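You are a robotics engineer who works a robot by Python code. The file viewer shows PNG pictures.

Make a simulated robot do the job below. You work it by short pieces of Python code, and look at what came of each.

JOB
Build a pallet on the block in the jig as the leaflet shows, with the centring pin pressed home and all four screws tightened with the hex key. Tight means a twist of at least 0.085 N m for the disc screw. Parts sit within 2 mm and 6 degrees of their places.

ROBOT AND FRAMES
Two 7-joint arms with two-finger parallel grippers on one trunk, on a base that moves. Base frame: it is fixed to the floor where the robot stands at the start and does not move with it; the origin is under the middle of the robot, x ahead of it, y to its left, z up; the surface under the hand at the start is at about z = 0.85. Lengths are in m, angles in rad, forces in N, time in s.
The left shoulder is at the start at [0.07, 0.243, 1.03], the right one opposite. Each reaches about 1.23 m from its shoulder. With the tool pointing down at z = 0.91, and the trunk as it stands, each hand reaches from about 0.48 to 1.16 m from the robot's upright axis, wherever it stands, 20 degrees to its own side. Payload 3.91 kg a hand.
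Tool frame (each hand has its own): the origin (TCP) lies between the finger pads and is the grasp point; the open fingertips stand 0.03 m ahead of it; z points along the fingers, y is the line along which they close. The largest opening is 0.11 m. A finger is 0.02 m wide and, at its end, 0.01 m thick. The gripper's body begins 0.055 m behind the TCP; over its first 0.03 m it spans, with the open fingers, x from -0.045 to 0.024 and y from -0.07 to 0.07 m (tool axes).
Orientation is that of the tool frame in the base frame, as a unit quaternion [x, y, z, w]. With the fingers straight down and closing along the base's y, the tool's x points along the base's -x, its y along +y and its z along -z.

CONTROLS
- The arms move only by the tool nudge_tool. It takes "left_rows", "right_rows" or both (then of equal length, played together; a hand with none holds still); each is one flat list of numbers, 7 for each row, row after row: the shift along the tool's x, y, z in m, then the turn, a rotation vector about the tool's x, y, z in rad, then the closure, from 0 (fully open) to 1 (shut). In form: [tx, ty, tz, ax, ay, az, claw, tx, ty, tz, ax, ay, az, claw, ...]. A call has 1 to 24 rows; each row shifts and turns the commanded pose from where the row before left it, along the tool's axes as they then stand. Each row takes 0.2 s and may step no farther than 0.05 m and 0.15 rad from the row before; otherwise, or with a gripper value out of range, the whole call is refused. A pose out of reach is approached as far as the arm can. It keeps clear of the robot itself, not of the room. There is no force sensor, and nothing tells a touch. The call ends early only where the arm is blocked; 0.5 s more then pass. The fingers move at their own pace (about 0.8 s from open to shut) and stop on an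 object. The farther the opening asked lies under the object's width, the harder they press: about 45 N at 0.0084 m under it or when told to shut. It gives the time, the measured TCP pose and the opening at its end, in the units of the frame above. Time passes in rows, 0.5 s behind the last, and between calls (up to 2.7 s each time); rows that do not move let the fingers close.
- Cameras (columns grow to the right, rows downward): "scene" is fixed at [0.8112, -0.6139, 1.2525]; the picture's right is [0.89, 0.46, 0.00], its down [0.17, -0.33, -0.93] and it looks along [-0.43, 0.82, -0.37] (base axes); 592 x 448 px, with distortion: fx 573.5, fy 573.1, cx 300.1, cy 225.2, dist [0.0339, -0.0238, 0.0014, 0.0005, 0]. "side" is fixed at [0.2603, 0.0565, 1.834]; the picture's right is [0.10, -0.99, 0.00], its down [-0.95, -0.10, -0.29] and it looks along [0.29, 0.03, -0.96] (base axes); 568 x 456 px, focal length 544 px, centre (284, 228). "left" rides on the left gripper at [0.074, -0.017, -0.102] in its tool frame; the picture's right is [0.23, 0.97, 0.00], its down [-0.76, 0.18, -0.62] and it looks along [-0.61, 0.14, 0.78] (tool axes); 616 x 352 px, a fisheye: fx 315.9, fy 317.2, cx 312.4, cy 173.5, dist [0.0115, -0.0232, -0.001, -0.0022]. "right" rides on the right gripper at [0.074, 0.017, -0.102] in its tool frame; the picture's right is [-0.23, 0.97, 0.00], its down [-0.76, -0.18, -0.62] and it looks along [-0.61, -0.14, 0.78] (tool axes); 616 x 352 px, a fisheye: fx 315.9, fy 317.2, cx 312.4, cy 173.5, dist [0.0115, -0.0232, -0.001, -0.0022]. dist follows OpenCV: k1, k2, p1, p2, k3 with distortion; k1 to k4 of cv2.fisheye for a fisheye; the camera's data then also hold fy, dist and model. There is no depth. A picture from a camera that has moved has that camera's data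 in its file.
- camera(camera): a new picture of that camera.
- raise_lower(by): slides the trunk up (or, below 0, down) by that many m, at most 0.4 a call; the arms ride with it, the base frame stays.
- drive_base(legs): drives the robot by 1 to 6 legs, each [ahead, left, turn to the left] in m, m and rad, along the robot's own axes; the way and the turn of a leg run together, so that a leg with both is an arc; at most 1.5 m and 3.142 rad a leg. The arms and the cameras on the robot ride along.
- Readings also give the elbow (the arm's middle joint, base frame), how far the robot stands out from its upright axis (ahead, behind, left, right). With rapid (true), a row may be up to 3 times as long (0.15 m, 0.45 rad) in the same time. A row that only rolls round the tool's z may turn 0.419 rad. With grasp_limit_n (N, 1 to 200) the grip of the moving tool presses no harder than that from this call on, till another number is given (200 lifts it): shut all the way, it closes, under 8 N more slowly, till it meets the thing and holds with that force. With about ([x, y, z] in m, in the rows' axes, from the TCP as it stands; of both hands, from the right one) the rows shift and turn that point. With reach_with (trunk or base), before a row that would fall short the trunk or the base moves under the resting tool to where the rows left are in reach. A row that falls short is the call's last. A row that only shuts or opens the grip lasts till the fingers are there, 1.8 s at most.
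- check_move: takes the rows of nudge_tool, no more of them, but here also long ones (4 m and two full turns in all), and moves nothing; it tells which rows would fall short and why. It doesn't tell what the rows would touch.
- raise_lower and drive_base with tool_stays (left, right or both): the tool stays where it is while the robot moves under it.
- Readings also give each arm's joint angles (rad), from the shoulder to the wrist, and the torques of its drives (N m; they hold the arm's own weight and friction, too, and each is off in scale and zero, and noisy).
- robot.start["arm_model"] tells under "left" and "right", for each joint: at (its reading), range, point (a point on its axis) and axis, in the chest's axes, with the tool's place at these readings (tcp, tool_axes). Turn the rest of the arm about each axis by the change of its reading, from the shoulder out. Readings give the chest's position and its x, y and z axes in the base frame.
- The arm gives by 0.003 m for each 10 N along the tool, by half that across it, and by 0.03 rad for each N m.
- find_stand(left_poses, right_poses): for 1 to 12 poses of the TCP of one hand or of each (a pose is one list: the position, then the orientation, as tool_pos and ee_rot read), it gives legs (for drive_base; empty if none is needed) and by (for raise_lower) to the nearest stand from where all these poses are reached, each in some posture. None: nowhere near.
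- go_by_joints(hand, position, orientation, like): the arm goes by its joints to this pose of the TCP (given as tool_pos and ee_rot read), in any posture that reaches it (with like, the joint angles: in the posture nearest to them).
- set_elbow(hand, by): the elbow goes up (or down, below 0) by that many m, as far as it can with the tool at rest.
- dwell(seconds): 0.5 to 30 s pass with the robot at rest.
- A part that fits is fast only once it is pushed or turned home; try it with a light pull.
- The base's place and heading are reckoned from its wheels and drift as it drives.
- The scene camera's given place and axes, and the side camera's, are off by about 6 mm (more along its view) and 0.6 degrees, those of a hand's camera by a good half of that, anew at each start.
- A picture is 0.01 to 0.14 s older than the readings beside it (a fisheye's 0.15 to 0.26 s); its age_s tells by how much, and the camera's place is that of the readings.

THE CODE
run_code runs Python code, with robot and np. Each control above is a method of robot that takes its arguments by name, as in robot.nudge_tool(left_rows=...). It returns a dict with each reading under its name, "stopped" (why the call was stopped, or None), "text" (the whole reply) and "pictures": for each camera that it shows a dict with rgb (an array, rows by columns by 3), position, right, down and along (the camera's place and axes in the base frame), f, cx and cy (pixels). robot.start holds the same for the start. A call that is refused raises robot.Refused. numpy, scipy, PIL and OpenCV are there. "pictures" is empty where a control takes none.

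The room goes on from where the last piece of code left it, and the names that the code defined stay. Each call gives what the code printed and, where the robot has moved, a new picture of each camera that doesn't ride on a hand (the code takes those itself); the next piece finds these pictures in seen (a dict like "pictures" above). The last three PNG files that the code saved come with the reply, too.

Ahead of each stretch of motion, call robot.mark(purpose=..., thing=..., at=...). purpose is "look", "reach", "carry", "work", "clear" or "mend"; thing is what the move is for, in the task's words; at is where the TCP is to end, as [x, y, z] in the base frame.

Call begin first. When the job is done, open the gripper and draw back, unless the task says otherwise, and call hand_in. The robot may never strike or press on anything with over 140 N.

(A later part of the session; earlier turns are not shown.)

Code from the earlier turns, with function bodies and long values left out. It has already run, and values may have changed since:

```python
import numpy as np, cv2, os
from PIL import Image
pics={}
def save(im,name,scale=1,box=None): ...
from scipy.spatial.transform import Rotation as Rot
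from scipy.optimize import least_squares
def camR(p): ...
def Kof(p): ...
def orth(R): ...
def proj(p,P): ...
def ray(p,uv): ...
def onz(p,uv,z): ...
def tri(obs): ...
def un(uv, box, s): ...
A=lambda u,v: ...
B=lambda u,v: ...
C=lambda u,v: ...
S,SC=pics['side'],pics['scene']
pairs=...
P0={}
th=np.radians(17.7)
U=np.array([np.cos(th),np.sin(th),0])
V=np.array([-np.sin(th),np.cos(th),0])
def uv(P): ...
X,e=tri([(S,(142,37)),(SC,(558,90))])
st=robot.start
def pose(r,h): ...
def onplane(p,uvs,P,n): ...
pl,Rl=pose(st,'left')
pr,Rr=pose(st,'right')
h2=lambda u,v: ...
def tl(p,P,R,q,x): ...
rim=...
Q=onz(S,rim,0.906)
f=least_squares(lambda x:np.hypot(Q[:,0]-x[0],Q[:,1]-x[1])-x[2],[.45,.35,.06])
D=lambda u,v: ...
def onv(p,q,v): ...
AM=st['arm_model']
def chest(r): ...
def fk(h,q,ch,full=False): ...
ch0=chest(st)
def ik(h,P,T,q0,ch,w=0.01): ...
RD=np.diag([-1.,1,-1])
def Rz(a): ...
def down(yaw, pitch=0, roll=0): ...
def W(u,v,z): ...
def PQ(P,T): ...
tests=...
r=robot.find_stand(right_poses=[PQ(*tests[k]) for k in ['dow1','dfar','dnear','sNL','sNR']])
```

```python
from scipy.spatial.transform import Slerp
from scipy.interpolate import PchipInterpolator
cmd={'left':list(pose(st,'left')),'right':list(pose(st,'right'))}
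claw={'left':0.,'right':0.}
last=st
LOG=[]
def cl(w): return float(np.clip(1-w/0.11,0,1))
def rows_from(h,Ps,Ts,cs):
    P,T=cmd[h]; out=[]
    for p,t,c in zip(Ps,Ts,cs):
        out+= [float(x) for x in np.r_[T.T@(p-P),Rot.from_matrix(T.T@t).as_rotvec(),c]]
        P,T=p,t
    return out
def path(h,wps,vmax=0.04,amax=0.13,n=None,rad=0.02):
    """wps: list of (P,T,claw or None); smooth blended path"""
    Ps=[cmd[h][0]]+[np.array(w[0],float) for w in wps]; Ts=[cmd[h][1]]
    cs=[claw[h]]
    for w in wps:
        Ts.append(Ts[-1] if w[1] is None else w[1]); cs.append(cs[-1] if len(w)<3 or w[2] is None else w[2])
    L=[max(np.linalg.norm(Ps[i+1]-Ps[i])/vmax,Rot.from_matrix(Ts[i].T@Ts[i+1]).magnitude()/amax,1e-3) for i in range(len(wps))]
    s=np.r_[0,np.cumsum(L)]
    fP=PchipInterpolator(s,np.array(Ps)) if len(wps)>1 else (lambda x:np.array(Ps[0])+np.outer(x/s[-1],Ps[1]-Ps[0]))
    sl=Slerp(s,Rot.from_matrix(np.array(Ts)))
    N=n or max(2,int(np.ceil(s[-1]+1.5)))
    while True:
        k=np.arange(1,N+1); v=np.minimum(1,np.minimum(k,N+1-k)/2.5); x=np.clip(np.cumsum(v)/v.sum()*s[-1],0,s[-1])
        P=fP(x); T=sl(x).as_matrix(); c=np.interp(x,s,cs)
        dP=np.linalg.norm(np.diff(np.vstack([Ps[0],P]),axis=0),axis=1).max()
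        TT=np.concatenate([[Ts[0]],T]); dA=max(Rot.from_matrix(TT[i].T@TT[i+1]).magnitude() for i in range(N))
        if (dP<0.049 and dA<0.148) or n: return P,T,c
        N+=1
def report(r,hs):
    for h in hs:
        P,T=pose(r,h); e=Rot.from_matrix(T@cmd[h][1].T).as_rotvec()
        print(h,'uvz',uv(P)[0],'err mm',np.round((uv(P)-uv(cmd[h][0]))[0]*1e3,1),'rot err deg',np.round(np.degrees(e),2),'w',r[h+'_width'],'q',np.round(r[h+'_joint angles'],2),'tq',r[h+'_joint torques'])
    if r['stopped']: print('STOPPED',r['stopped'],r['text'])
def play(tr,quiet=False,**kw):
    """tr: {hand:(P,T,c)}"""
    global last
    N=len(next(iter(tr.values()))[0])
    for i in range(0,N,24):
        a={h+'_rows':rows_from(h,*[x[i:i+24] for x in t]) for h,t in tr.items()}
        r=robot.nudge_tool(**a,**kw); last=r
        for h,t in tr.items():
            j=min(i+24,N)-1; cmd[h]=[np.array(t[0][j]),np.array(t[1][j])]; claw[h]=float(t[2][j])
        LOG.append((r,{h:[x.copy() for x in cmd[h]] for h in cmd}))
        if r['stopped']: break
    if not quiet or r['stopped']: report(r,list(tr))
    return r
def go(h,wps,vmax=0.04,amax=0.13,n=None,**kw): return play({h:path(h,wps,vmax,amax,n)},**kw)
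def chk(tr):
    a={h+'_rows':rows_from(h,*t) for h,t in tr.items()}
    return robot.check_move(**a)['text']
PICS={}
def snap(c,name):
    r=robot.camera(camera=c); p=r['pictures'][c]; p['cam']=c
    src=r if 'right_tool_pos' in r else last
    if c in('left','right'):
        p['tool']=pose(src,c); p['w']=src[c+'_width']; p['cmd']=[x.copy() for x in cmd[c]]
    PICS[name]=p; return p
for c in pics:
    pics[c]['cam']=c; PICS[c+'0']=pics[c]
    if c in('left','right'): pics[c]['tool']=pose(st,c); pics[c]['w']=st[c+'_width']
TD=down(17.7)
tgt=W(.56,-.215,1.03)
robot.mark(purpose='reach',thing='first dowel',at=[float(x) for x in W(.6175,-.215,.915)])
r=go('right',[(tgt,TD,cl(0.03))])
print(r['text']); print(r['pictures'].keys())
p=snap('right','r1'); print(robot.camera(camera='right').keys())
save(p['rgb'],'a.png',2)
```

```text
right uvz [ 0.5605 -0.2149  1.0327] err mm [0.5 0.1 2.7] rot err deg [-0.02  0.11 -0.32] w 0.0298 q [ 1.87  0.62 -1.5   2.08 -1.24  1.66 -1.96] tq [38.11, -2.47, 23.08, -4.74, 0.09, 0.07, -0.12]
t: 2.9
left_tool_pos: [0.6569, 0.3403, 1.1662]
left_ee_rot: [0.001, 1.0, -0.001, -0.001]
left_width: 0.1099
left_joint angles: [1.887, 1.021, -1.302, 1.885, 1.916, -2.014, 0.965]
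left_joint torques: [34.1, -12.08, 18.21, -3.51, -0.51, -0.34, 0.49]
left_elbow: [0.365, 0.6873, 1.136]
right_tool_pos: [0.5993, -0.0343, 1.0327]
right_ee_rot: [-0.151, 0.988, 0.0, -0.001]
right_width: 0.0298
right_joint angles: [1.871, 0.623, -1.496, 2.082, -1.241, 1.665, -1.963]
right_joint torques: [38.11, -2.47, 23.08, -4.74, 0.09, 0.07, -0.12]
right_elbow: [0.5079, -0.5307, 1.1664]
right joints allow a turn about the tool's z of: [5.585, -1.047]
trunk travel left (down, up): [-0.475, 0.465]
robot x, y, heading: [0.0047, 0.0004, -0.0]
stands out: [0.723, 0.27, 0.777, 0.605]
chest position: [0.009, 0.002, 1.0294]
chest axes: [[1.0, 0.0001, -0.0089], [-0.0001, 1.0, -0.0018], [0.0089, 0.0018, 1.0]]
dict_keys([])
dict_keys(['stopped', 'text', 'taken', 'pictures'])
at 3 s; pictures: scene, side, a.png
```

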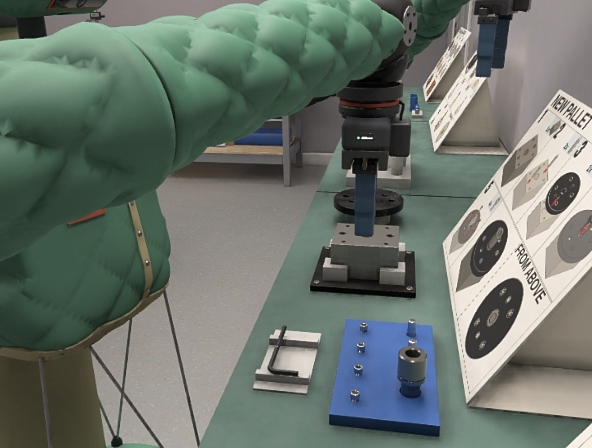

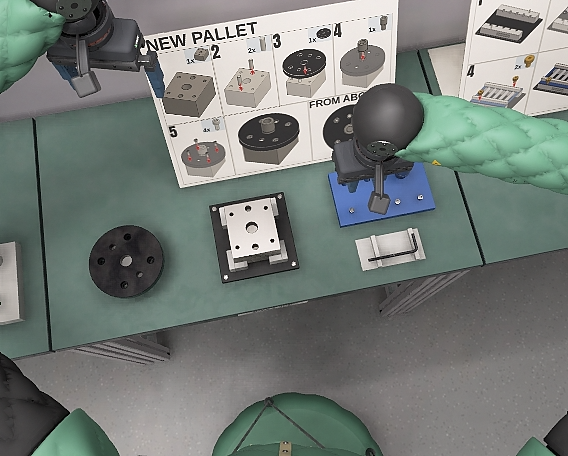

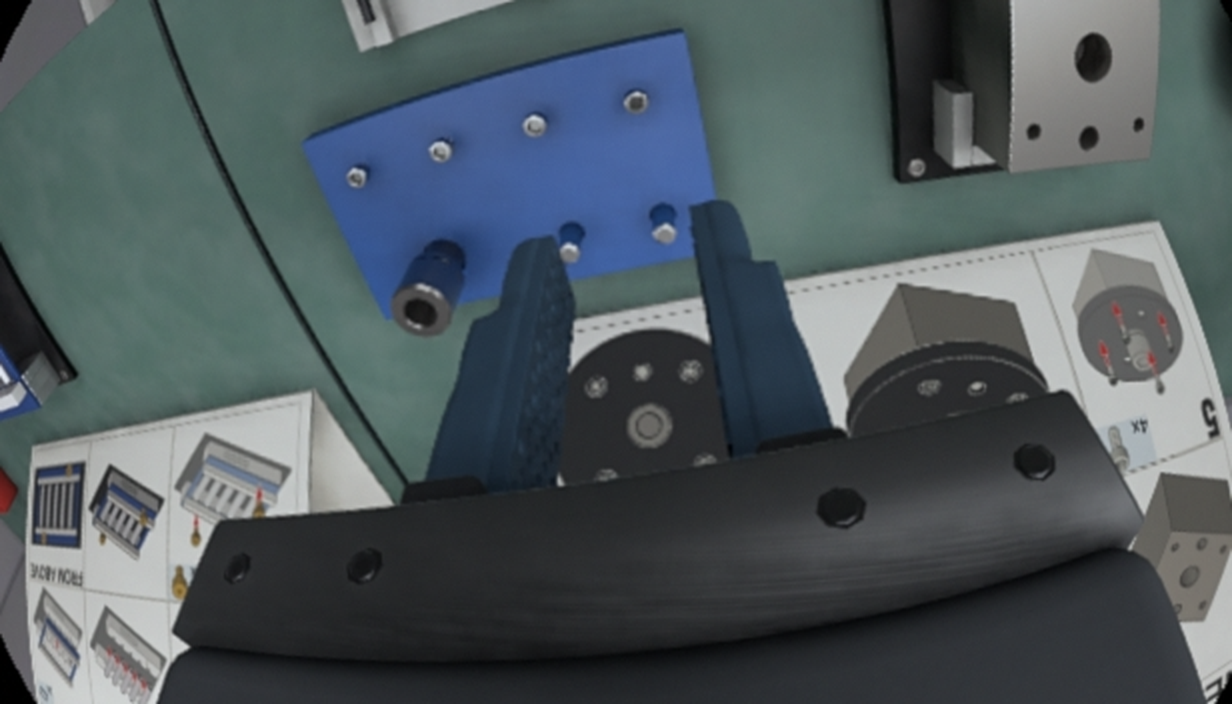

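```python
def mount(p):
    P,T=p['tool']; return (p['position']-P)@T, T.T@orth(camR(p))
for n in ['right0','r1','left0']: print(n,mount(PICS[n]))
p2=robot.camera(camera='right'); print(p2['text'],p2['taken']); print(p2['pictures']['right']['position'],PICS['r1']['position'])
print(np.abs(p2['pictures']['right']['rgb'].astype(int)-PICS['r1']['rgb']).mean())
save(PICS['r1']['rgb'],'a.png',5,(140,0,400,180))
save(PICS['r1']['rgb'],'b.png',6,(430,0,616,120))
```

```text
right0 (array([ 0.0736,  0.0179, -0.1016]), array([[-0.2292, -0.76  , -0.6082],
       [ 0.9734, -0.1794, -0.1427],
       [-0.0007, -0.6247,  0.7809]]))
r1 (array([ 0.0744,  0.0175, -0.1004]), array([[-0.227 , -0.7612, -0.6075],
       [ 0.9739, -0.1766, -0.1426],
       [ 0.0012, -0.624 ,  0.7814]]))
left0 (array([ 0.0733, -0.0172, -0.1005]), array([[ 0.23  , -0.7611, -0.6065],
       [ 0.9732,  0.1809,  0.142 ],
       [ 0.0017, -0.6229,  0.7823]]))
taken 
[ 0.5233 -0.0398  1.1333] [ 0.5233 -0.0398  1.1333]
1.5124658721959858
at 3 s; pictures: a.png, b.png
```

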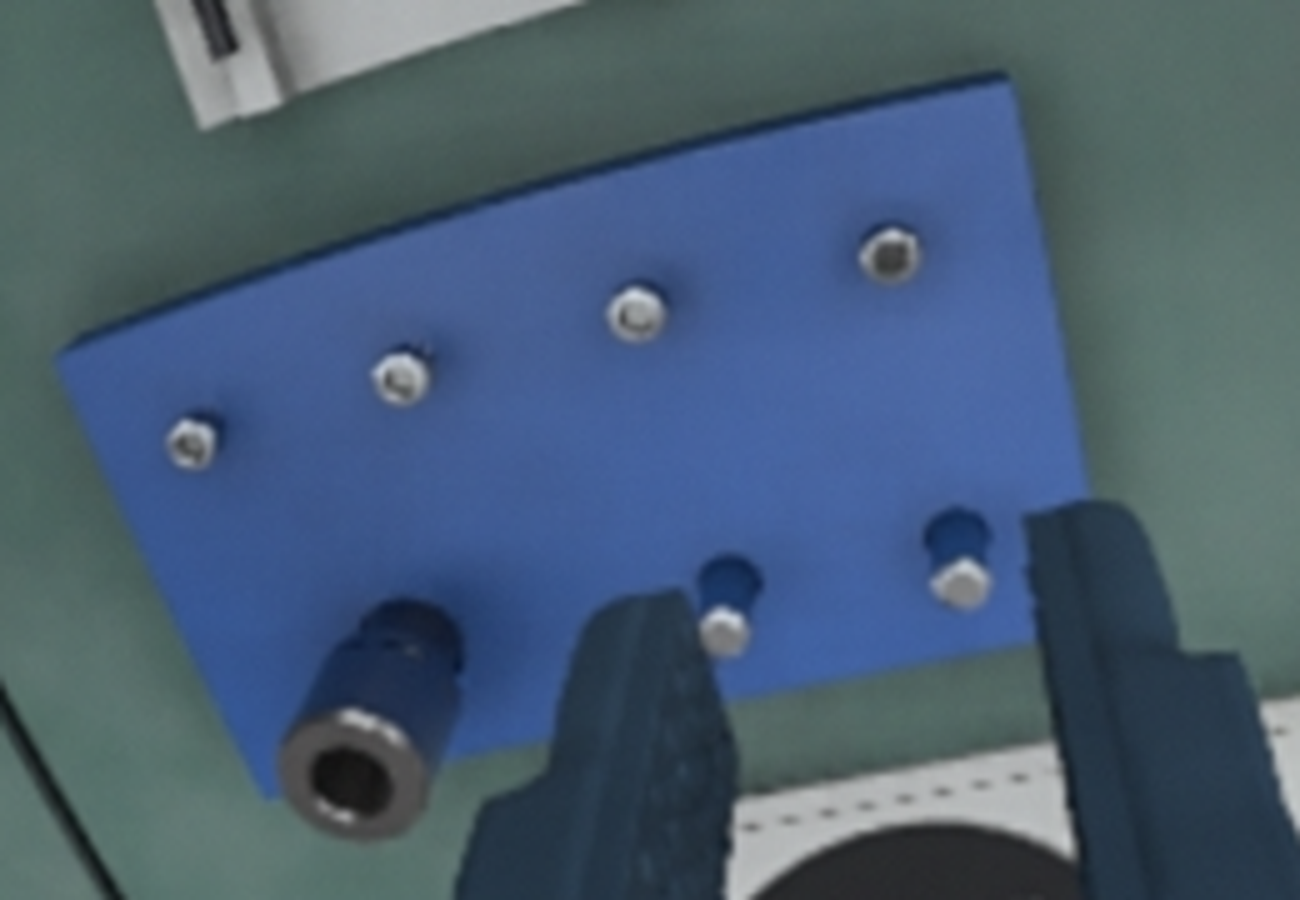

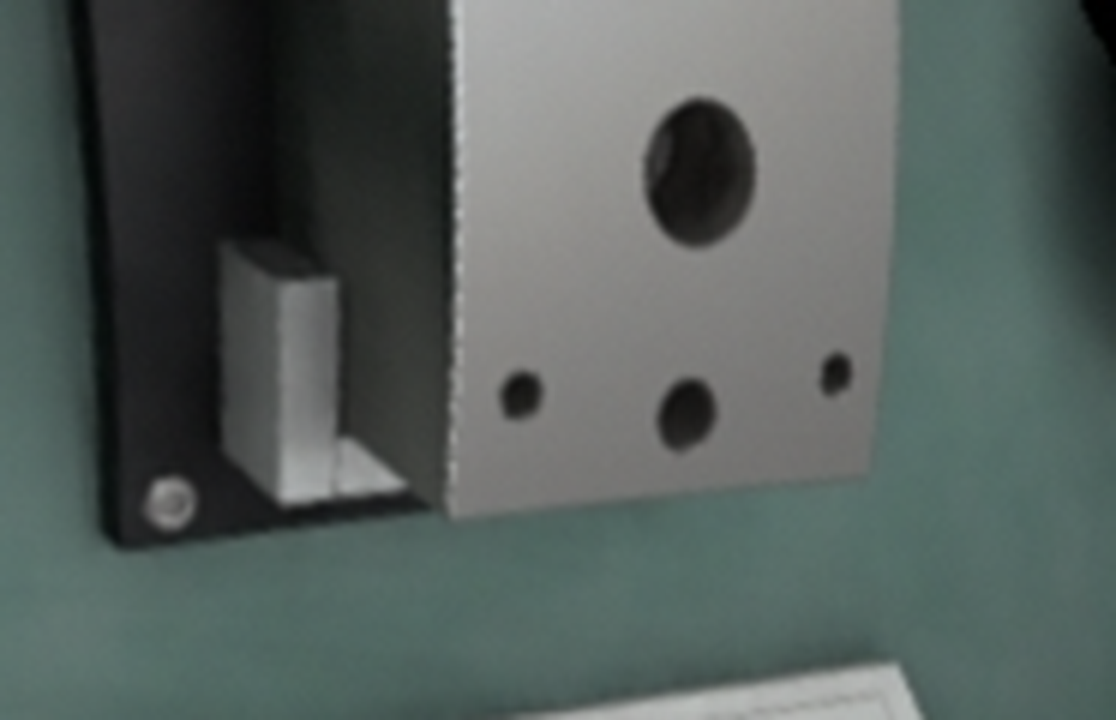

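```python
def snap(c,name,n=4):
    ims=[]
    for i in range(n):
        r=robot.camera(camera=c); p=r['pictures'][c]; ims.append(p['rgb'].astype(np.float32))
    p['rgb']=np.mean(ims,0); p['cam']=c
    if c in('left','right'):
        p['tool']=pose(last,c); p['w']=last[c+'_width']; p['cmd']=[x.copy() for x in cmd[c]]
    PICS[name]=p; return p
snap('right','r1',6); snap('scene','sc1',6); snap('side','sd1',6)
r=go('right',[(W(.6175,-.215,.945),TD,None)])
p=snap('right','r2'); snap('scene','sc2')
print(mount(p))
save(p['rgb'],'a.png',2)
save(p['rgb'],'b.png',6,(220,0,420,160))
```

```text
right uvz [ 0.6175 -0.2162  0.9466] err mm [ 0.  -1.2  1.6] rot err deg [-0.11 -0.02 -0.21] w 0.0298 q [ 1.78  0.58 -1.58  2.   -1.38  1.59 -2.03] tq [39.94, -0.53, 24.86, -2.42, -0.03, 0.05, -0.04]
(array([ 0.0741,  0.0187, -0.101 ]), array([[-0.2267, -0.7595, -0.6098],
       [ 0.974 , -0.1774, -0.1412],
       [-0.001 , -0.6259,  0.7799]]))
at 4 s; pictures: scene, side, a.png, b.png
```

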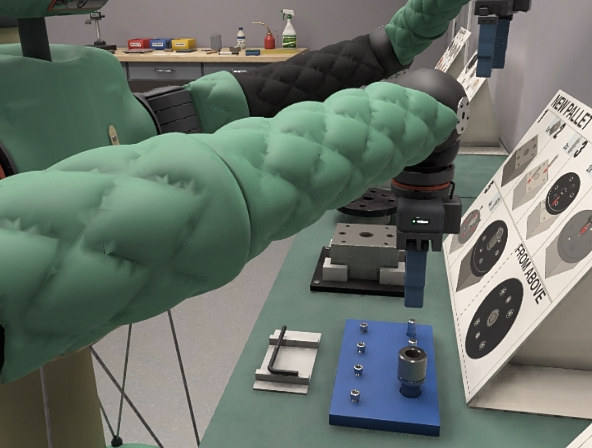

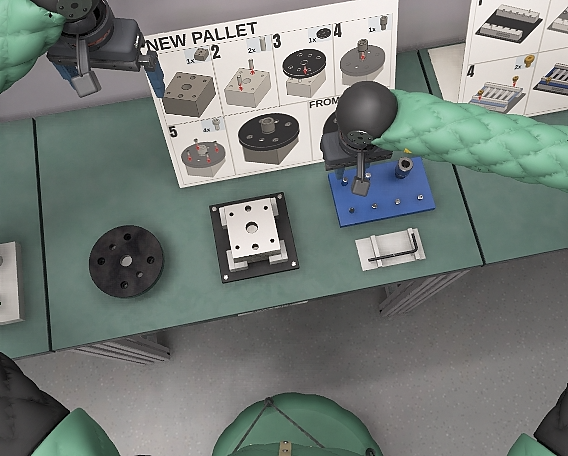

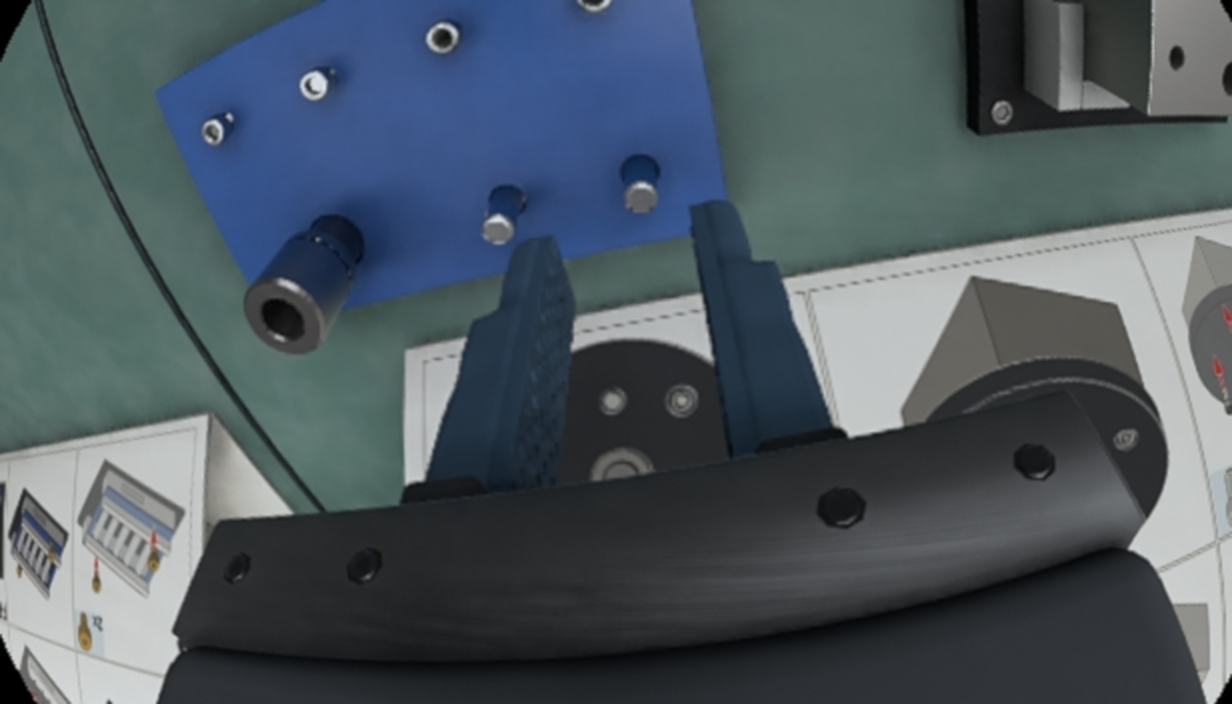

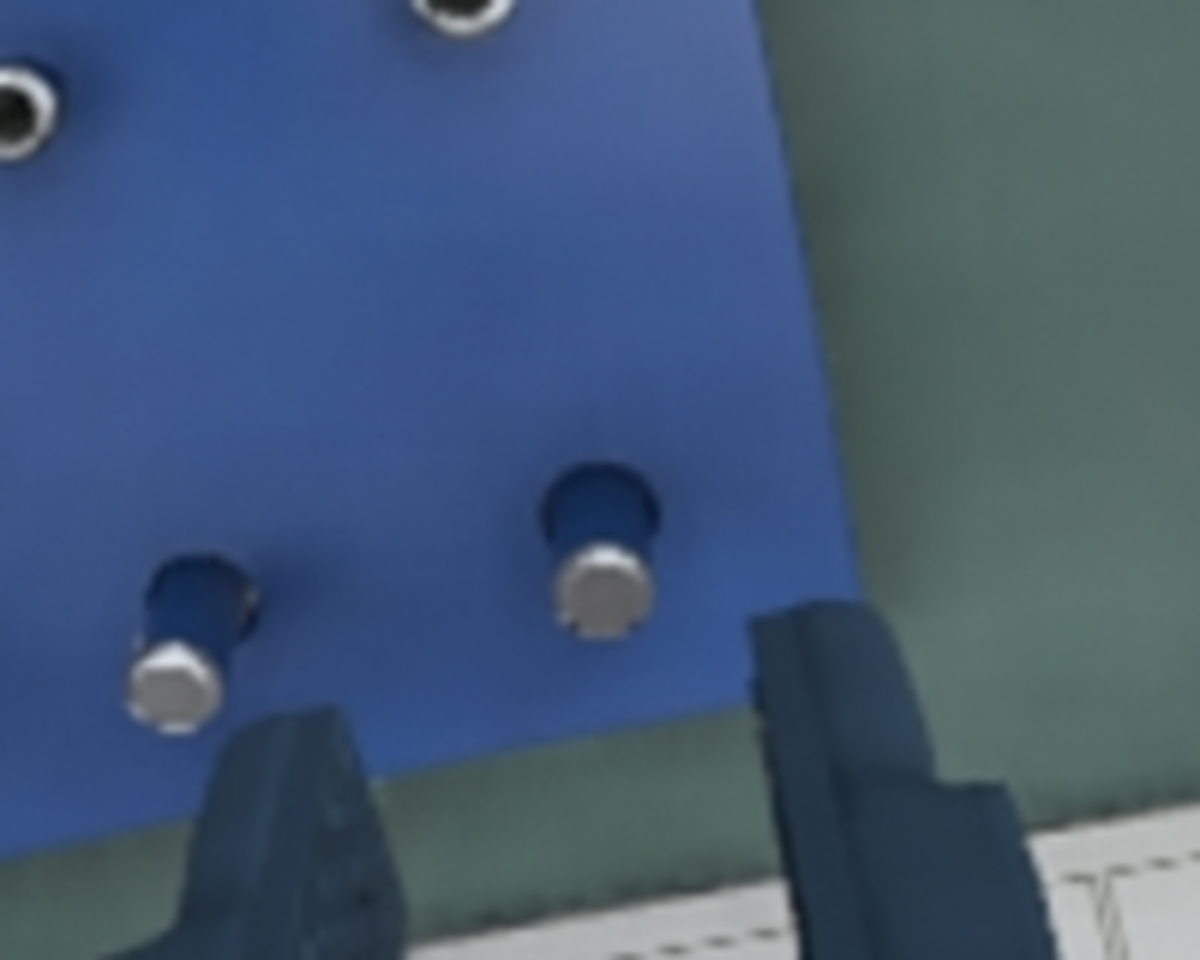

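```python
from scipy.ndimage import map_coordinates, gaussian_filter
from PIL import ImageDraw
def samp(p,uvs,ch=None):
    im=np.asarray(p['rgb'],np.float32)
    if ch is None:
        return np.stack([map_coordinates(im[...,c],[uvs[:,1],uvs[:,0]],order=3,mode='constant') for c in range(3)],-1)
    key='_g%s'%ch
    if key not in p:
        from scipy.ndimage import spline_filter
        p[key]=spline_filter(im.mean(2) if ch=='m' else im[...,ch],3)
    return map_coordinates(p[key],[uvs[:,1],uvs[:,0]],order=3,prefilter=False,mode='nearest')
def ortho(p,C,half,n=240,e1=None,e2=None):
    # picture: right = -V, up = +U
    e1=-V if e1 is None else e1; e2=-U if e2 is None else e2
    g=(np.arange(n)-(n-1)/2)/n*2*half
    P=C+g[None,:,None]*e1+g[:,None,None]*e2
    return np.clip(samp(p,proj(p,P.reshape(-1,3))).reshape(n,n,3),0,255)
def fitcirc(p,C,r,sgn=1,dr=None,ch='m',fixr=False,angs=None,e1=None,e2=None,it=4):
    """sgn=+1: brighter outside"""
    e1=U if e1 is None else e1; e2=V if e2 is None else e2
    C=np.array(C,float); dr=dr or 0.45*r
    a=np.radians(np.arange(0,360,7.5) if angs is None else angs); d=np.cos(a)[:,None]*e1+np.sin(a)[:,None]*e2
    for k in range(it):
        rs=r+np.linspace(-dr,dr,61)
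        P=C+rs[None,:,None]*d[:,None,:]; q=proj(p,P.reshape(-1,3)); I=samp(p,q,ch).reshape(len(a),-1)
        H,Wd=p['rgb'].shape[:2]; ok=((q[:,0]>0)&(q[:,0]<Wd-1)&(q[:,1]>0)&(q[:,1]<H-1)).reshape(len(a),-1).all(1)
        g=np.gradient(gaussian_filter(I,(0,1.5)),axis=1); g=np.abs(g) if sgn==0 else g*sgn
        j=g[:,2:-2].argmax(1)+2; w=np.sqrt(np.clip(g.max(1),0,np.percentile(g.max(1),50)))*ok; w/=w.max()+1e-9
        re=rs[j]; xy=np.stack([np.cos(a),np.sin(a)],1)*re[:,None]
        s=least_squares(lambda x:np.r_[w*(np.hypot(xy[:,0]-x[0],xy[:,1]-x[1])-x[2])*1e3,(x[2]-r)*(1e5 if fixr else 0)],[0,0,r],loss='soft_l1',f_scale=0.12,x_scale=1e-3)
        C=C+s.x[0]*e1+s.x[1]*e2; r=s.x[2]; dr=max(dr*0.75,0.0007)
    return C,r,np.median(np.abs(s.fun[:-1]))
def tiles(items,name,cols=5,n=240):
    rows=(len(items)+cols-1)//cols; out=Image.new('RGB',(cols*n,rows*n))
    for i,(p,C,half,rs,lab) in enumerate(items):
        o=ortho(p,C,half,n); im=Image.fromarray((255*(o/255)**0.75).astype(np.uint8)); d=ImageDraw.Draw(im); c=(n-1)/2
        for r in rs:
            k=r/half*n/2
            for a in range(0,360,15): x,y=c+k*np.cos(np.radians(a)),c+k*np.sin(np.radians(a)); d.ellipse([x-.8,y-.8,x+.8,y+.8],fill=(255,0,0))
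        d.line([c-4,c,c+4,c],fill=(255,255,0)); d.line([c,c-4,c,c+4],fill=(255,255,0)); d.text((3,3),lab,fill=(255,255,0))
        out.paste(im,((i%cols)*n,(i//cols)*n))
    out.save(name)
OBS={}  # (pic,point)->(uv,sigma)
for k,(a,b) in pairs.items():
    OBS[('side0',k)]=(np.array(a),0.35); OBS[('scene0',k)]=(np.array(b),0.35)
def addo(pic,box,s,d,sig=0.4):
    for k,q in d.items(): OBS[(pic,k)]=(np.array(un(q,box,s)),sig)
addo('r1',(140,0),5,dict(s1=(890,257),s2=(636,316),s3=(401,380),s4=(191,444),dow1=(961,585),dow2=(723,632),pin=(351,778),trayNL=(1012,80),trayNR=(57,356),trayFR=(265,799)))
addo('r1',(430,0),6,dict(blk_c=(699,172),blk_dfar=(686,413),blk_sFR=(520,394),blk_sFL=(835,373),jigFR=(170,502)))
addo('r2',(220,0),6,dict(dow1=(604,594),dow2=(174,690)))
addo('r2',(0,0),2,dict(s2=(443,37),s3=(314,85),s4=(214,131),pin=(283,317),trayNR=(156,94),jigFR=(1002,112),blk_sFR=(1177,57)),0.5)
addo('right0',(0,0),2,dict(pin=(739,50),trayFR=(685,102)),0.5)
FEAT={'blk_c':(.0105,1),'blk_dfar':(.0053,1),'blk_dnear':(.0053,1),'blk_sFL':(.0035,1),'blk_sFR':(.0035,1),'blk_sNL':(.0035,1),'blk_sNR':(.0035,1),
'jigFR':(.004,-1),'jigNR':(.004,-1),'jigFL':(.004,-1),'jigNL':(.004,-1),'pin':(.007,1),'dow1':(.0047,-1),'dow2':(.0047,-1),'s1':(.0047,-1),'s2':(.0047,-1),'s3':(.0047,-1),'s4':(.0047,-1)}
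items=[]
for (pic,k),(q,sg) in list(OBS.items()):
    if k in FEAT and pic in('r1','r2','right0'):
        p=PICS[pic]; C=onz(p,q,P0[k][2]-0.004)[0]; C2,r,e=fitcirc(p,C,*FEAT[k],ch=0)
        items.append((p,C2,FEAT[k][0]*2,[r],'%s %s r%.2f e%.2f d%.2f'%(pic,k,r*1e3,e,np.linalg.norm(proj(p,C2)-q))))
tiles(items,'a.png',6,220)
save(PICS['r2']['rgb'],'b.png',10,(250,85,400,185))
save(PICS['sc2']['rgb'],'c.png',10,(380,240,460,345))
```

```text
at 4 s; pictures: a.png, b.png, c.png
```

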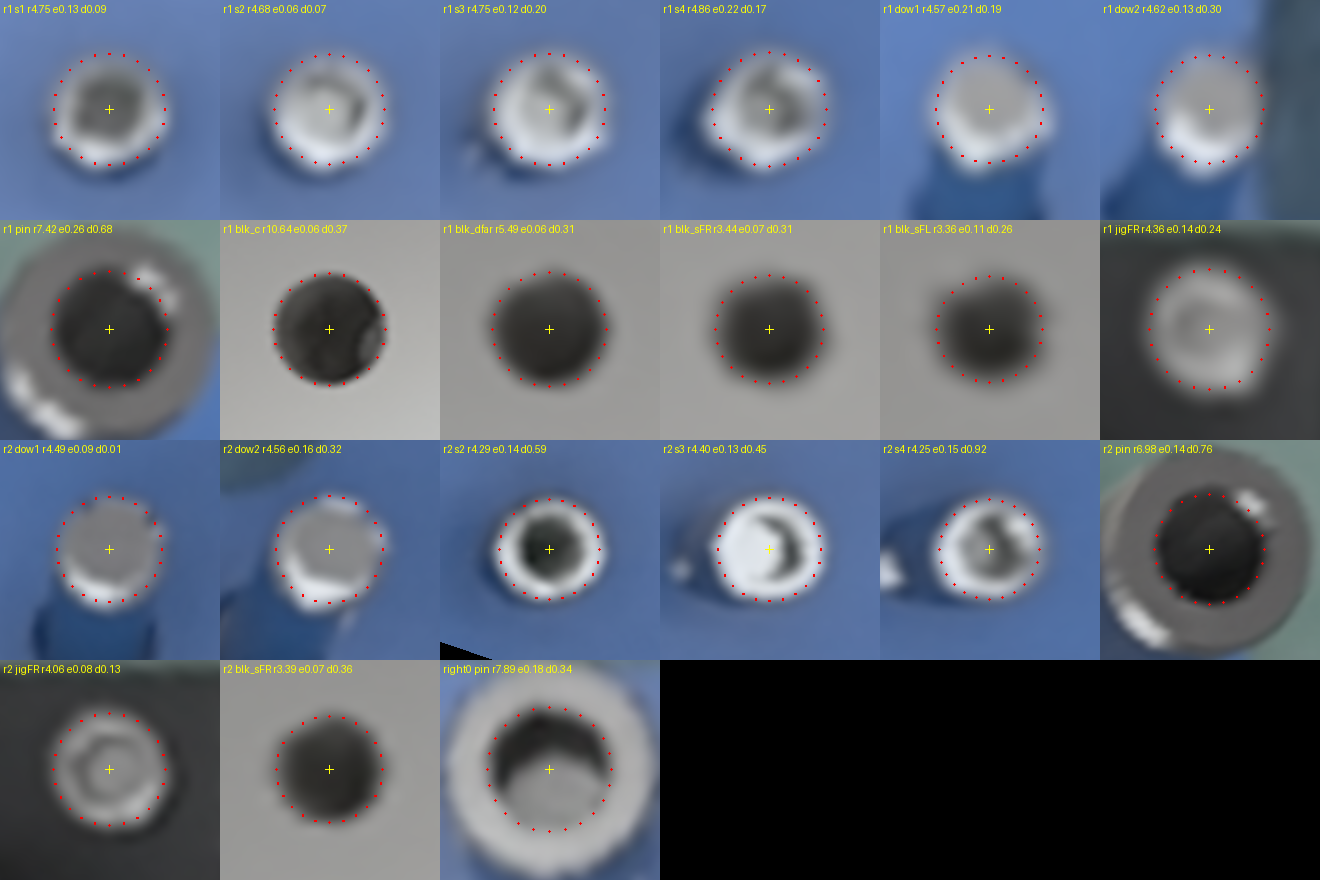

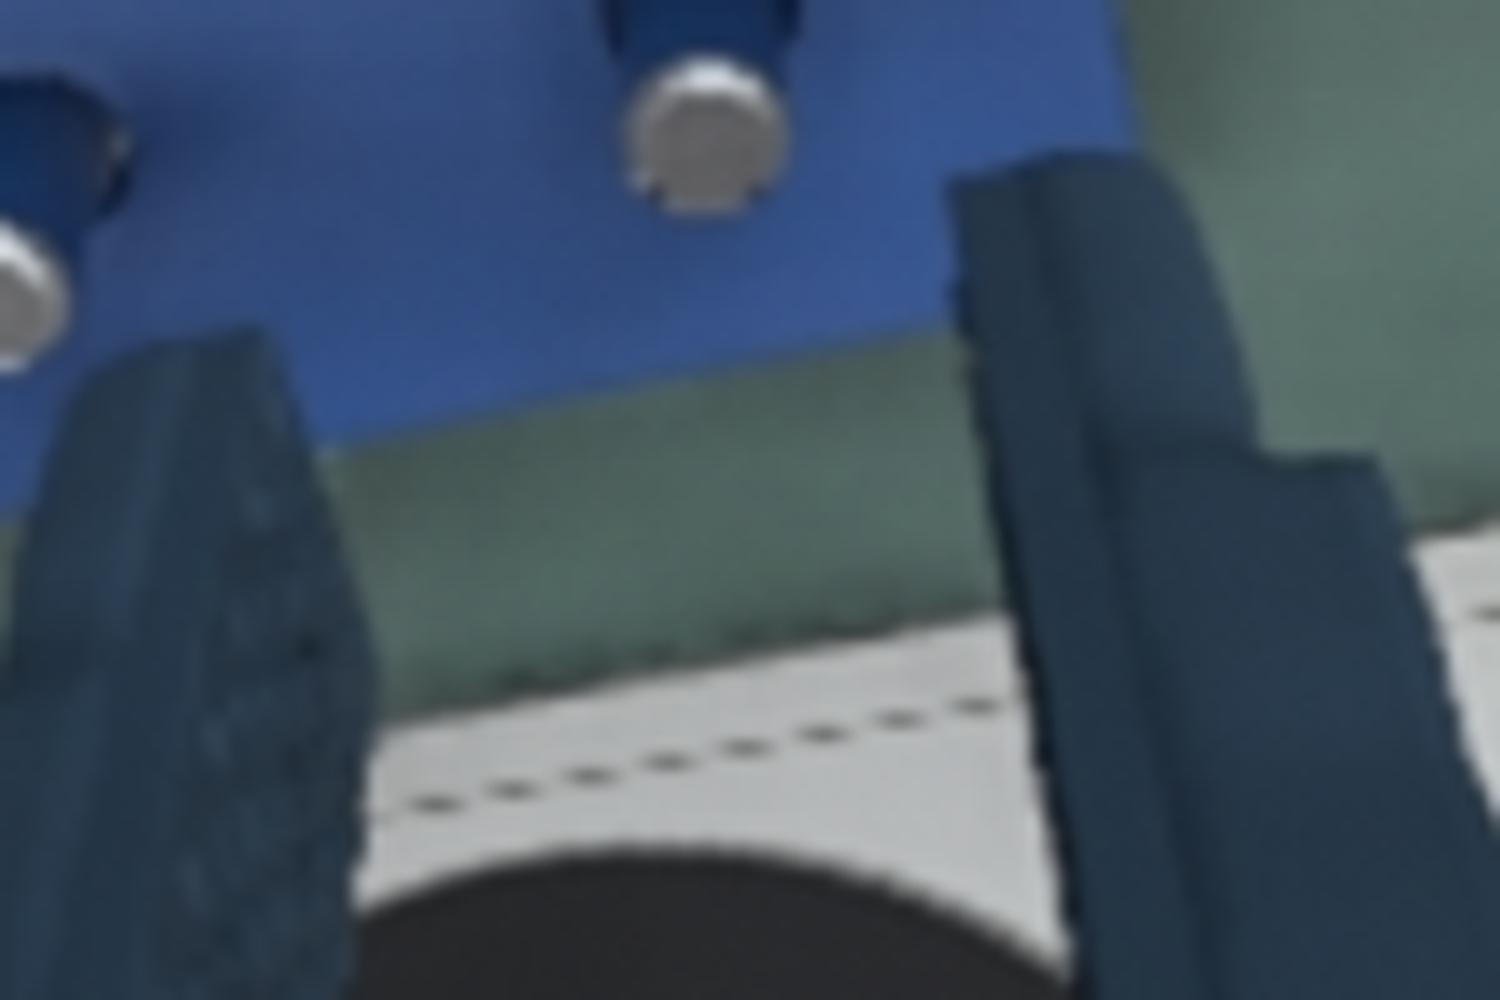

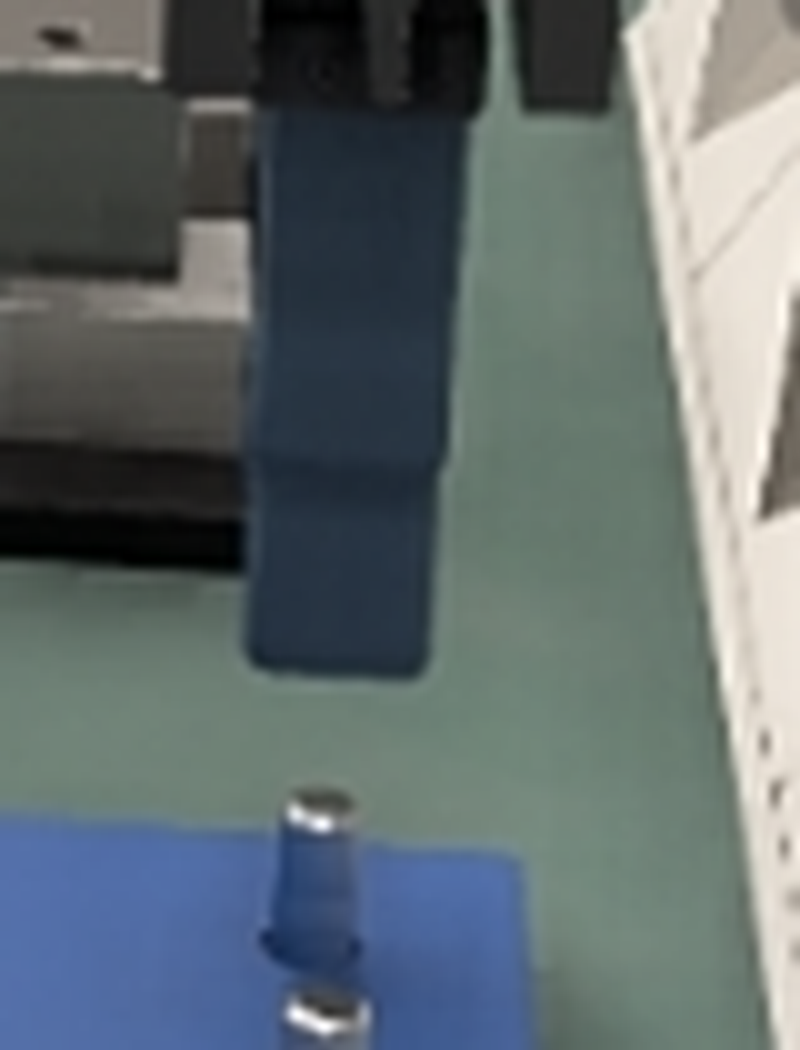

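```python
from scipy.sparse import lil_matrix
for (p,C,h,rs,lab) in items:
    pic,k=lab.split()[:2]
    OBS[(pic,k)]=(proj(p,C)[0],0.15 if k.startswith('blk') else 0.3 if k!='pin' else 0.5)
TOBS=[] # (pic, hand, toolpoint, uv, sigma)
def addt(pic,hand,pt,q,sig): TOBS.append((pic,hand,np.array(pt,float),np.array(q),sig))
w=0.03
addt('r2','right',(0.0095,w/2,0.0297),un((945,178),(250,85),10),0.7)
addt('r2','right',(0.0095,-w/2,0.0297),un((262,323),(250,85),10),0.7)
addt('r2','right',(-0.0095,-w/2,0.0297),un((380,665),(250,85),10),1.2)
addt('right0','right',(0.0095,.055,0.0297),h2(863,175),1.0)
addt('right0','right',(-0.0095,.055,0.0297),h2(862,247),1.5)
addt('right0','right',(0.0095,-.055,0.0297),h2(401,274),1.0)
addt('right0','right',(-0.0095,-.055,0.0297),h2(430,328),1.2)
addt('left0','left',(0.0095,-.055,0.0297),h2(399,178),1.0)
addt('left0','left',(-0.0095,-.055,0.0297),h2(397,245),1.5)
addt('left0','left',(0.0095,.055,0.0297),h2(849,270),1.0)
addt('left0','left',(-0.0095,.055,0.0297),h2(819,328),1.2)
SOBS=[('sc2','r2',np.array([0,-w/2-0.008,0.03]),np.array(un((338,677),(380,240),10)),0.4),
      ('scene0','right0',np.array([0,-.055-0.008,0.03]),np.array(un((297,729),(300,0),5)),0.6),
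      ('scene0','right0',np.array([0,.055,0.0297]),np.array(un((543,576),(300,0),5)),0.8),
      ('scene0','left0',np.array([0,-.055-0.008,0.03]),np.array(un((916,386),(300,0),5)),0.6)]
def rv(x): return Rot.from_rotvec(x).as_matrix()
def withpose(p,pos,R):
    q=dict(p); q['position']=pos; q['right'],q['down'],q['along']=R[:,0],R[:,1],R[:,2]; return q
def nominal(h):
    ms=[mount(p) for p in PICS.values() if p['cam']==h and 'tool' in p]
    return np.mean([m[0] for m in ms],0),orth(np.mean([m[1] for m in ms],0))
PT={k:v.copy() for k,v in P0.items()}
CAL={c:np.zeros(6) for c in['scene','side','left','right']}
DP={}
SIG_POS,SIG_ROT=0.0004,0.0015
def toolmeas(p):
    """tool pose: mean of reading and of the camera's given pose"""
    m,M=NOM[p['cam']]; T2=orth(camR(p))@M.T; P2=p['position']-T2@m
    P1,T1=p['tool']
    return (P1+P2)/2, orth(T1+T2)
def truecam(name,cal=None,dp=None):
    p=PICS[name]; c=p['cam']; x=CAL[c] if cal is None else cal
    if c in('scene','side'): return withpose(p,p['position']+x[:3],rv(x[3:])@orth(camR(p)))
    P,T=truetool(name,dp); m,M=NOM[c]
    return withpose(p,P+T@(m+x[:3]),T@rv(x[3:])@M)
def truetool(name,dp=None):
    p=PICS[name]
    if '_tm' not in p: p['_tm']=toolmeas(p)
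    P,T=p['_tm']; d=DP.get(name,np.zeros(6)) if dp is None else dp
    return P+d[:3],rv(d[3:])@T
def toolcam(h):
    m,M=NOM[h]; x=CAL[h]; return withpose(PICS[h+'0'],m+x[:3],rv(x[3:])@M)
GROUPS=[['blk_c','blk_dfar','blk_dnear','blk_sFL','blk_sFR','blk_sNL','blk_sNR'],['trayNR','trayNL','trayFR','trayFL'],['jigNR','jigNL','jigFR','jigFL'],['s1','s2','s3','s4'],['dow1','dow2']]
def BA(verbose=True):
    global NOM
    NOM={h:nominal(h) for h in['left','right']}
    for p in PICS.values(): p.pop('_tm',None)
    pts=sorted({k for _,k in OBS}); cams=list(CAL); pn=sorted({a for a,_ in OBS}|{s[1] for s in SOBS}); hp=[a for a in pn if PICS[a]['cam'] in('left','right')]
    x0=np.concatenate([PT[k] for k in pts]+[CAL[c] for c in cams]+[DP.get(a,np.zeros(6)) for a in hp])
    ip={k:3*i for i,k in enumerate(pts)}; o=3*len(pts); ic={c:o+6*i for i,c in enumerate(cams)}; o+=24; ih={a:o+6*i for i,a in enumerate(hp)}
    by={}
    for (a,k),(q,s) in OBS.items(): by.setdefault(a,[]).append((k,q,s))
    blocks=[]
    def gcam(x,a):
        c=PICS[a]['cam']; return truecam(a,x[ic[c]:ic[c]+6],x[ih[a]:ih[a]+6] if a in ih else None)
    R6=lambda i:list(range(i,i+6))
    for a,L in by.items():
        idx=np.array([[ip[k]+j for j in range(3)] for k,_,_ in L]); Q=np.array([q for _,q,_ in L]); Sg=np.array([s for *_,s in L])[:,None]
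        dep=[R6(ic[PICS[a]['cam']])+(R6(ih[a]) if a in ih else [])+list(i) for i in idx for _ in(0,1)]
        blocks.append((lambda x,a=a,idx=idx,Q=Q,Sg=Sg:((proj(gcam(x,a),x[idx])-Q)/Sg).ravel(),dep,[(a,k) for k,_,_ in L for _ in(0,1)]))
    for h in['left','right']:
        L=[t for t in TOBS if t[1]==h]; X=np.array([t[2] for t in L]); Q=np.array([t[3] for t in L]); Sg=np.array([t[4] for t in L])[:,None]
        def f(x,h=h,X=X,Q=Q,Sg=Sg):
            m,M=NOM[h]; c=x[ic[h]:ic[h]+6]; return ((proj(withpose(PICS[h+'0'],m+c[:3],rv(c[3:])@M),X)-Q)/Sg).ravel()
        blocks.append((f,[R6(ic[h])]*(2*len(L)),[('T',t[0],tuple(t[2])) for t in L for _ in(0,1)]))
    for (a,b,X,q,sg) in SOBS:
        def f(x,a=a,b=b,X=X,q=q,sg=sg):
            P,T=truetool(b,x[ih[b]:ih[b]+6]); return (proj(gcam(x,a),P+T@X)[0]-q)/sg
        blocks.append((f,[R6(ic[PICS[a]['cam']])+R6(ih[b])+(R6(ih[a]) if a in ih else [])]*2,[('S',a,b)]*2))
    for c in cams:
        sg=np.r_[[.006]*3,[.008]*3] if c in('scene','side') else np.r_[[.003]*3,[.005]*3]
        blocks.append((lambda x,c=c,sg=sg:x[ic[c]:ic[c]+6]/sg,[[i] for i in R6(ic[c])],[('prior',c)]*6))
    for a in hp:
        sg=np.r_[[SIG_POS]*3,[SIG_ROT]*3]
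        blocks.append((lambda x,a=a,sg=sg:x[ih[a]:ih[a]+6]/sg,[[i] for i in R6(ih[a])],[('pose',a)]*6))
    for gi,g in enumerate(GROUPS):
        g=[k for k in g if k in ip]
        if len(g)<2: continue
        iz=[ip[k]+2 for k in g]; sg=0.00005 if g[0][:3] in('blk','dis','dsc') else 0.0002
        blocks.append((lambda x,iz=iz,sg=sg:(x[iz]-x[iz].mean())/sg,[iz]*len(iz),[('flat',k) for k in g]))
    for k in pts:
        blocks.append((lambda x,k=k,X=PT[k].copy():(x[ip[k]:ip[k]+3]-X)/0.03,[[ip[k]+j] for j in range(3)],[('pt',k)]*3))
    dep=[d for b in blocks for d in b[1]]; lab=[l for b in blocks for l in b[2]]
    sp=lil_matrix((len(dep),len(x0)),dtype=int)
    for i,d in enumerate(dep): sp[i,d]=1
    F=lambda x:np.concatenate([b[0](x) for b in blocks])
    from scipy.optimize._numdiff import approx_derivative
    x=x0.copy()
    for it in range(8):
        r=F(x); J=approx_derivative(F,x,abs_step=1e-6,method='2-point',sparsity=sp).toarray()
        wt=np.where([l[0] in('prior','pt','flat') for l in lab],1,(1+(r/2.5)**2)**-0.5) if it>0 else np.ones(len(r))
        Jw=J*wt[:,None]; H=Jw.T@Jw; dx=-np.linalg.solve(H,Jw.T@(r*wt)); x=x+dx
        if it>1 and np.abs(dx).max()<2e-6: break
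    r=F(x); sd=np.sqrt(np.diag(np.linalg.inv(H)))
    for k in pts: PT[k]=x[ip[k]:ip[k]+3]
    for c in cams: CAL[c]=x[ic[c]:ic[c]+6]
    for a in hp: DP[a]=x[ih[a]:ih[a]+6]
    global SD; SD={k:sd[ip[k]:ip[k]+3] for k in pts}
    print('rms',np.sqrt(np.mean(r**2)),'n',len(r),'outliers',[(l,round(v,1)) for l,v in zip(lab,r) if abs(v)>3])
    if verbose:
        for c in cams: print(c,np.round(CAL[c]*1e3,1),'+-',np.round(sd[ic[c]:ic[c]+6]*1e3,1))
        for a in hp[-8:]: print(a,np.round(DP[a]*1e3,2))
def show(ks):
    for k in ks: print(k,np.round(uv(PT[k])[0]*1e3,2),'+-',np.round(SD[k]*1e3,2))
BA(); show(sorted(PT))
```

```text
rms 1.1299780386143041 n 326 outliers [(('T', 'r2', (np.float64(0.0095), np.float64(0.015), np.float64(0.0297))), np.float64(-7.1)), (('T', 'right0', (np.float64(0.0095), np.float64(0.055), np.float64(0.0297))), np.float64(-8.1)), (('T', 'right0', (np.float64(-0.0095), np.float64(0.055), np.float64(0.0297))), np.float64(-3.9)), (('pose', 'r1'), np.float64(-14.1)), (('pose', 'r2'), np.float64(-3.2))]
scene [ -3.5   4.1  -4.9  -7.6  10.1 -13.8] +- [1.2 1.5 1.1 1.4 2.1 1.8]
side [-0.3 -0.6 -5.5  5.   3.4 -2.2] +- [3.7 4.1 3.1 3.9 3.9 2.3]
left [ 0.1  0.3  0.6 -1.  -0.3  2. ] +- [0.8 0.8 0.8 4.6 4.8 3.9]
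right [ 0.3 -0.4 -0.5 -0.7  2.4  2.1] +- [0.5 0.5 0.5 2.1 2.6 2.1]
left0 [ 0.09  0.02  0.01 -0.01 -0.04  0.08]
r1 [ 0.28  0.04 -5.64 -0.29 -0.68  0.9 ]
r2 [-1.29 -0.17  0.33 -0.23  1.27 -0.45]
right0 [ 0.15  0.08 -0.03  0.25 -0.38  0.22]
blk_c [552.42 -22.58 914.85] +- [0.62 0.83 0.73]
blk_dfar [588.16 -22.94 914.86] +- [0.6  0.86 0.73]
blk_dnear [516.51 -22.39 914.85] +- [0.77 0.96 0.73]
blk_sFL [583.57   8.01 914.85] +- [0.65 0.97 0.73]
blk_sFR [582.94 -53.79 914.85] +- [0.56 0.76 0.73]
blk_sNL [521.97   8.28 914.85] +- [0.8  1.02 0.73]
blk_sNR [521.24 -53.31 914.85] +- [0.74 0.91 0.73]
disc_c [545.01 205.53 894.91] +- [1.1  1.65 1.31]
dow1 [ 617.89 -211.26  883.39] +- [0.54 0.43 0.68]
dow2 [ 617.73 -254.94  883.3 ] +- [0.56 0.43 0.68]
jigFL [619.87  39.83 861.39] +- [0.83 1.19 0.9 ]
jigFR [618.38 -85.81 861.46] +- [0.63 0.73 0.88]
jigNL [486.42  40.9  861.35] +- [0.91 1.11 0.9 ]
jigNR [485.17 -84.02 861.46] +- [0.77 0.87 0.89]
keyshort [ 494.21 -310.62  865.82] +- [0.69 0.76 0.9 ]
keytip [ 462.81 -218.4   866.05] +- [0.71 0.78 0.94]
pin [ 614.7  -320.54  910.28] +- [0.58 0.52 0.63]
s1 [ 560.22 -210.74  873.02] +- [0.54 0.47 0.69]
s2 [ 559.61 -254.26  873.01] +- [0.53 0.43 0.69]
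s3 [ 559.06 -297.86  873.01] +- [0.55 0.49 0.68]
s4 [ 558.63 -341.47  872.94] +- [0.59 0.58 0.68]
trayFL [ 643.91 -186.12  863.35] +- [0.68 0.83 0.73]
trayFR [ 641.5  -368.03  863.36] +- [0.72 0.63 0.72]
trayNL [ 536.84 -184.68  863.21] +- [0.58 0.53 0.73]
trayNR [ 535.56 -366.71  863.14] +- [0.63 0.66 0.72]
at 4 s; pictures: none, as the robot has not moved
```

```python
for t in TOBS: print(t[0],t[2],t[3].round(1),(proj(toolcam(t[1]),t[2])[0]-t[3]).round(1))
for a in ['r1','r2']:
    print(a,[(k,tuple((proj(truecam(a),PT[k])[0]-q).round(1).tolist())) for (b,k),(q,s) in OBS.items() if b==a])
# scale checks with the hand camera alone
for k in ['s2','s3','s4','dow1','dow2','pin','jigFR','blk_sFR','trayNR']:
    X,e=tri([(PICS[a],OBS[(a,k)][0]) for a in['r1','r2']]); print(k,uv(X)*1e3,e, uv(P0[k])*1e3)
```

```text
r2 [0.0095 0.015  0.0297] [344.  102.4] [-5.   1.2]
r2 [ 0.0095 -0.015   0.0297] [275.8 116.8] [0.7 0. ]
r2 [-0.0095 -0.015   0.0297] [287.6 151. ] [-0.2 -1.7]
right0 [0.0095 0.055  0.0297] [431.2  87.2] [-8.1  1.2]
right0 [-0.0095  0.055   0.0297] [430.8 123.2] [-5.8  0. ]
right0 [ 0.0095 -0.055   0.0297] [200.2 136.8] [ 1.5 -1.8]
right0 [-0.0095 -0.055   0.0297] [214.8 163.8] [1.4 0.5]
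left0 [ 0.0095 -0.055   0.0297] [199.2  88.8] [ 0.3 -0.8]
left0 [-0.0095 -0.055   0.0297] [198.2 122.2] [-0.3  0.9]
left0 [0.0095 0.055  0.0297] [424.2 134.8] [-0.3 -0. ]
left0 [-0.0095  0.055   0.0297] [409.2 163.8] [0.1 0.7]
r1 [('s1', (0.1, -0.0)), ('s2', (0.1, -0.1)), ('s3', (0.0, -0.0)), ('s4', (0.1, -0.0)), ('dow1', (0.1, 0.1)), ('dow2', (-0.2, 0.3)), ('pin', (-0.1, -0.1)), ('trayNL', (-0.1, -0.1)), ('trayNR', (-0.2, 0.4)), ('trayFR', (0.3, -0.2)), ('blk_c', (-0.0, -0.0)), ('blk_dfar', (0.0, -0.0)), ('blk_sFR', (-0.1, 0.0)), ('blk_sFL', (-0.0, 0.0)), ('jigFR', (0.0, -0.0))]
r2 [('dow1', (-0.0, -0.1)), ('dow2', (0.0, -0.3)), ('s2', (-0.1, -0.0)), ('s3', (-0.0, -0.0)), ('s4', (-0.2, 0.1)), ('pin', (0.0, 0.3)), ('trayNR', (-0.2, -0.8)), ('jigFR', (0.1, 0.1)), ('blk_sFR', (0.0, -0.0))]
s2 [[ 562.8834 -256.2505  866.5748]] [array([ 0.5, -0.5]), array([-0.8,  0.8])] [[ 559.8839 -258.5327  881.0786]]
s3 [[ 562.886  -302.7659  864.0106]] [array([ 0.4, -0.7]), array([-0.5,  1. ])] [[ 559.8259 -302.2968  880.9471]]
s4 [[ 562.8529 -349.9167  862.0451]] [array([ 0.3, -0.8]), array([-0.4,  1.1])] [[ 559.9837 -346.3644  880.9096]]
dow1 [[ 617.4548 -210.6527  888.9669]] [array([ 0.5, -0.3]), array([-0.8,  0.5])] [[ 617.4733 -214.8188  892.626 ]]
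dow2 [[ 623.7381 -257.0392  876.1996]] [array([ 0.2, -0.6]), array([-0.2,  0.9])] [[ 617.6938 -259.1162  892.1079]]
pin [[ 622.1215 -327.5177  901.744 ]] [array([-0.1, -1. ]), array([0.1, 1.5])] [[ 615.7068 -324.5633  919.1979]]
jigFR [[623.2832 -81.3564 855.0369]] [array([-0.4, -0.6]), array([0.6, 0.9])] [[617.0406 -90.1962 872.185 ]]
blk_sFR [[587.0466 -46.5578 908.3967]] [array([-0.5, -0.9]), array([0.7, 1.4])] [[580.9803 -58.462  924.3927]]
trayNR [[ 538.7946 -377.1372  850.855 ]] [array([ 0.1, -0.2]), array([-0.1,  0.3])] [[ 537.1945 -371.5246  870.1807]]
at 4 s; pictures: none, as the robot has not moved
```

```python
p=snap('right','r2b'); print(p['position'],PICS['r2']['position'],p['age_s'],PICS['r2']['age_s'])
for k in ['s2','s3','s4','dow1','dow2','jigFR','blk_sFR']:
    C=onz(p,OBS[('r2',k)][0],PT[k][2])[0]; C2,r,e=fitcirc(p,C,*FEAT[k],ch=0); print(k,proj(p,C2)-OBS[('r2',k)][0],r)
print(np.abs(p['rgb']-PICS['r2']['rgb']).mean(), last['t'], last['text'])
```

```text
[ 0.5777 -0.0224  1.0476] [ 0.5777 -0.0224  1.0476] 0.234 0.234
s2 [[ 0.0075 -0.0005]] 0.004392328340369874
s3 [[0.0044 0.0006]] 0.004501472789340685
s4 [[-0.0095  0.0003]] 0.004352478384492881
dow1 [[-0.0493 -0.0182]] 0.0046687049399881326
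dow2 [[-0.009   0.0167]] 0.004702018883531954
jigFR [[0.0011 0.0058]] 0.0042056931092278324
blk_sFR [[ 0.0003 -0.009 ]] 0.003531603751458262
4.9833937 4.2 t: 4.2
left_tool_pos: [0.6573, 0.3402, 1.166]
left_ee_rot: [0.001, 1.0, -0.001, -0.001]
left_width: 0.1099
left_joint angles: [1.888, 1.019, -1.302, 1.885, 1.918, -2.016, 0.967]
left_joint torques: [34.44, -12.15, 18.48, -3.34, -0.41, -0.37, 0.56]
left_elbow: [0.3657, 0.6828, 1.1355]
right_tool_pos: [0.654, -0.0182, 0.9466]
right_ee_rot: [-0.152, 0.988, -0.001, 0.0]
right_width: 0.0298
right_joint angles: [1.778, 0.581, -1.581, 2.0, -1.381, 1.59, -2.026]
right_joint torques: [39.94, -0.53, 24.86, -2.42, -0.03, 0.05, -0.04]
right_elbow: [0.5309, -0.5084, 1.1269]
right joints allow a turn about the tool's z of: [5.585, -0.873]
trunk travel left (down, up): [-0.475, 0.465]
robot x, y, heading: [0.0047, 0.0004, -0.0]
stands out: [0.723, 0.27, 0.778, 0.582]
chest position: [0.0103, 0.0025, 1.0281]
chest axes: [[1.0, -0.0001, -0.0095], [0.0001, 1.0, -0.002], [0.0095, 0.002, 1.0]]
at 4 s; pictures: none, as the robot has not moved
```

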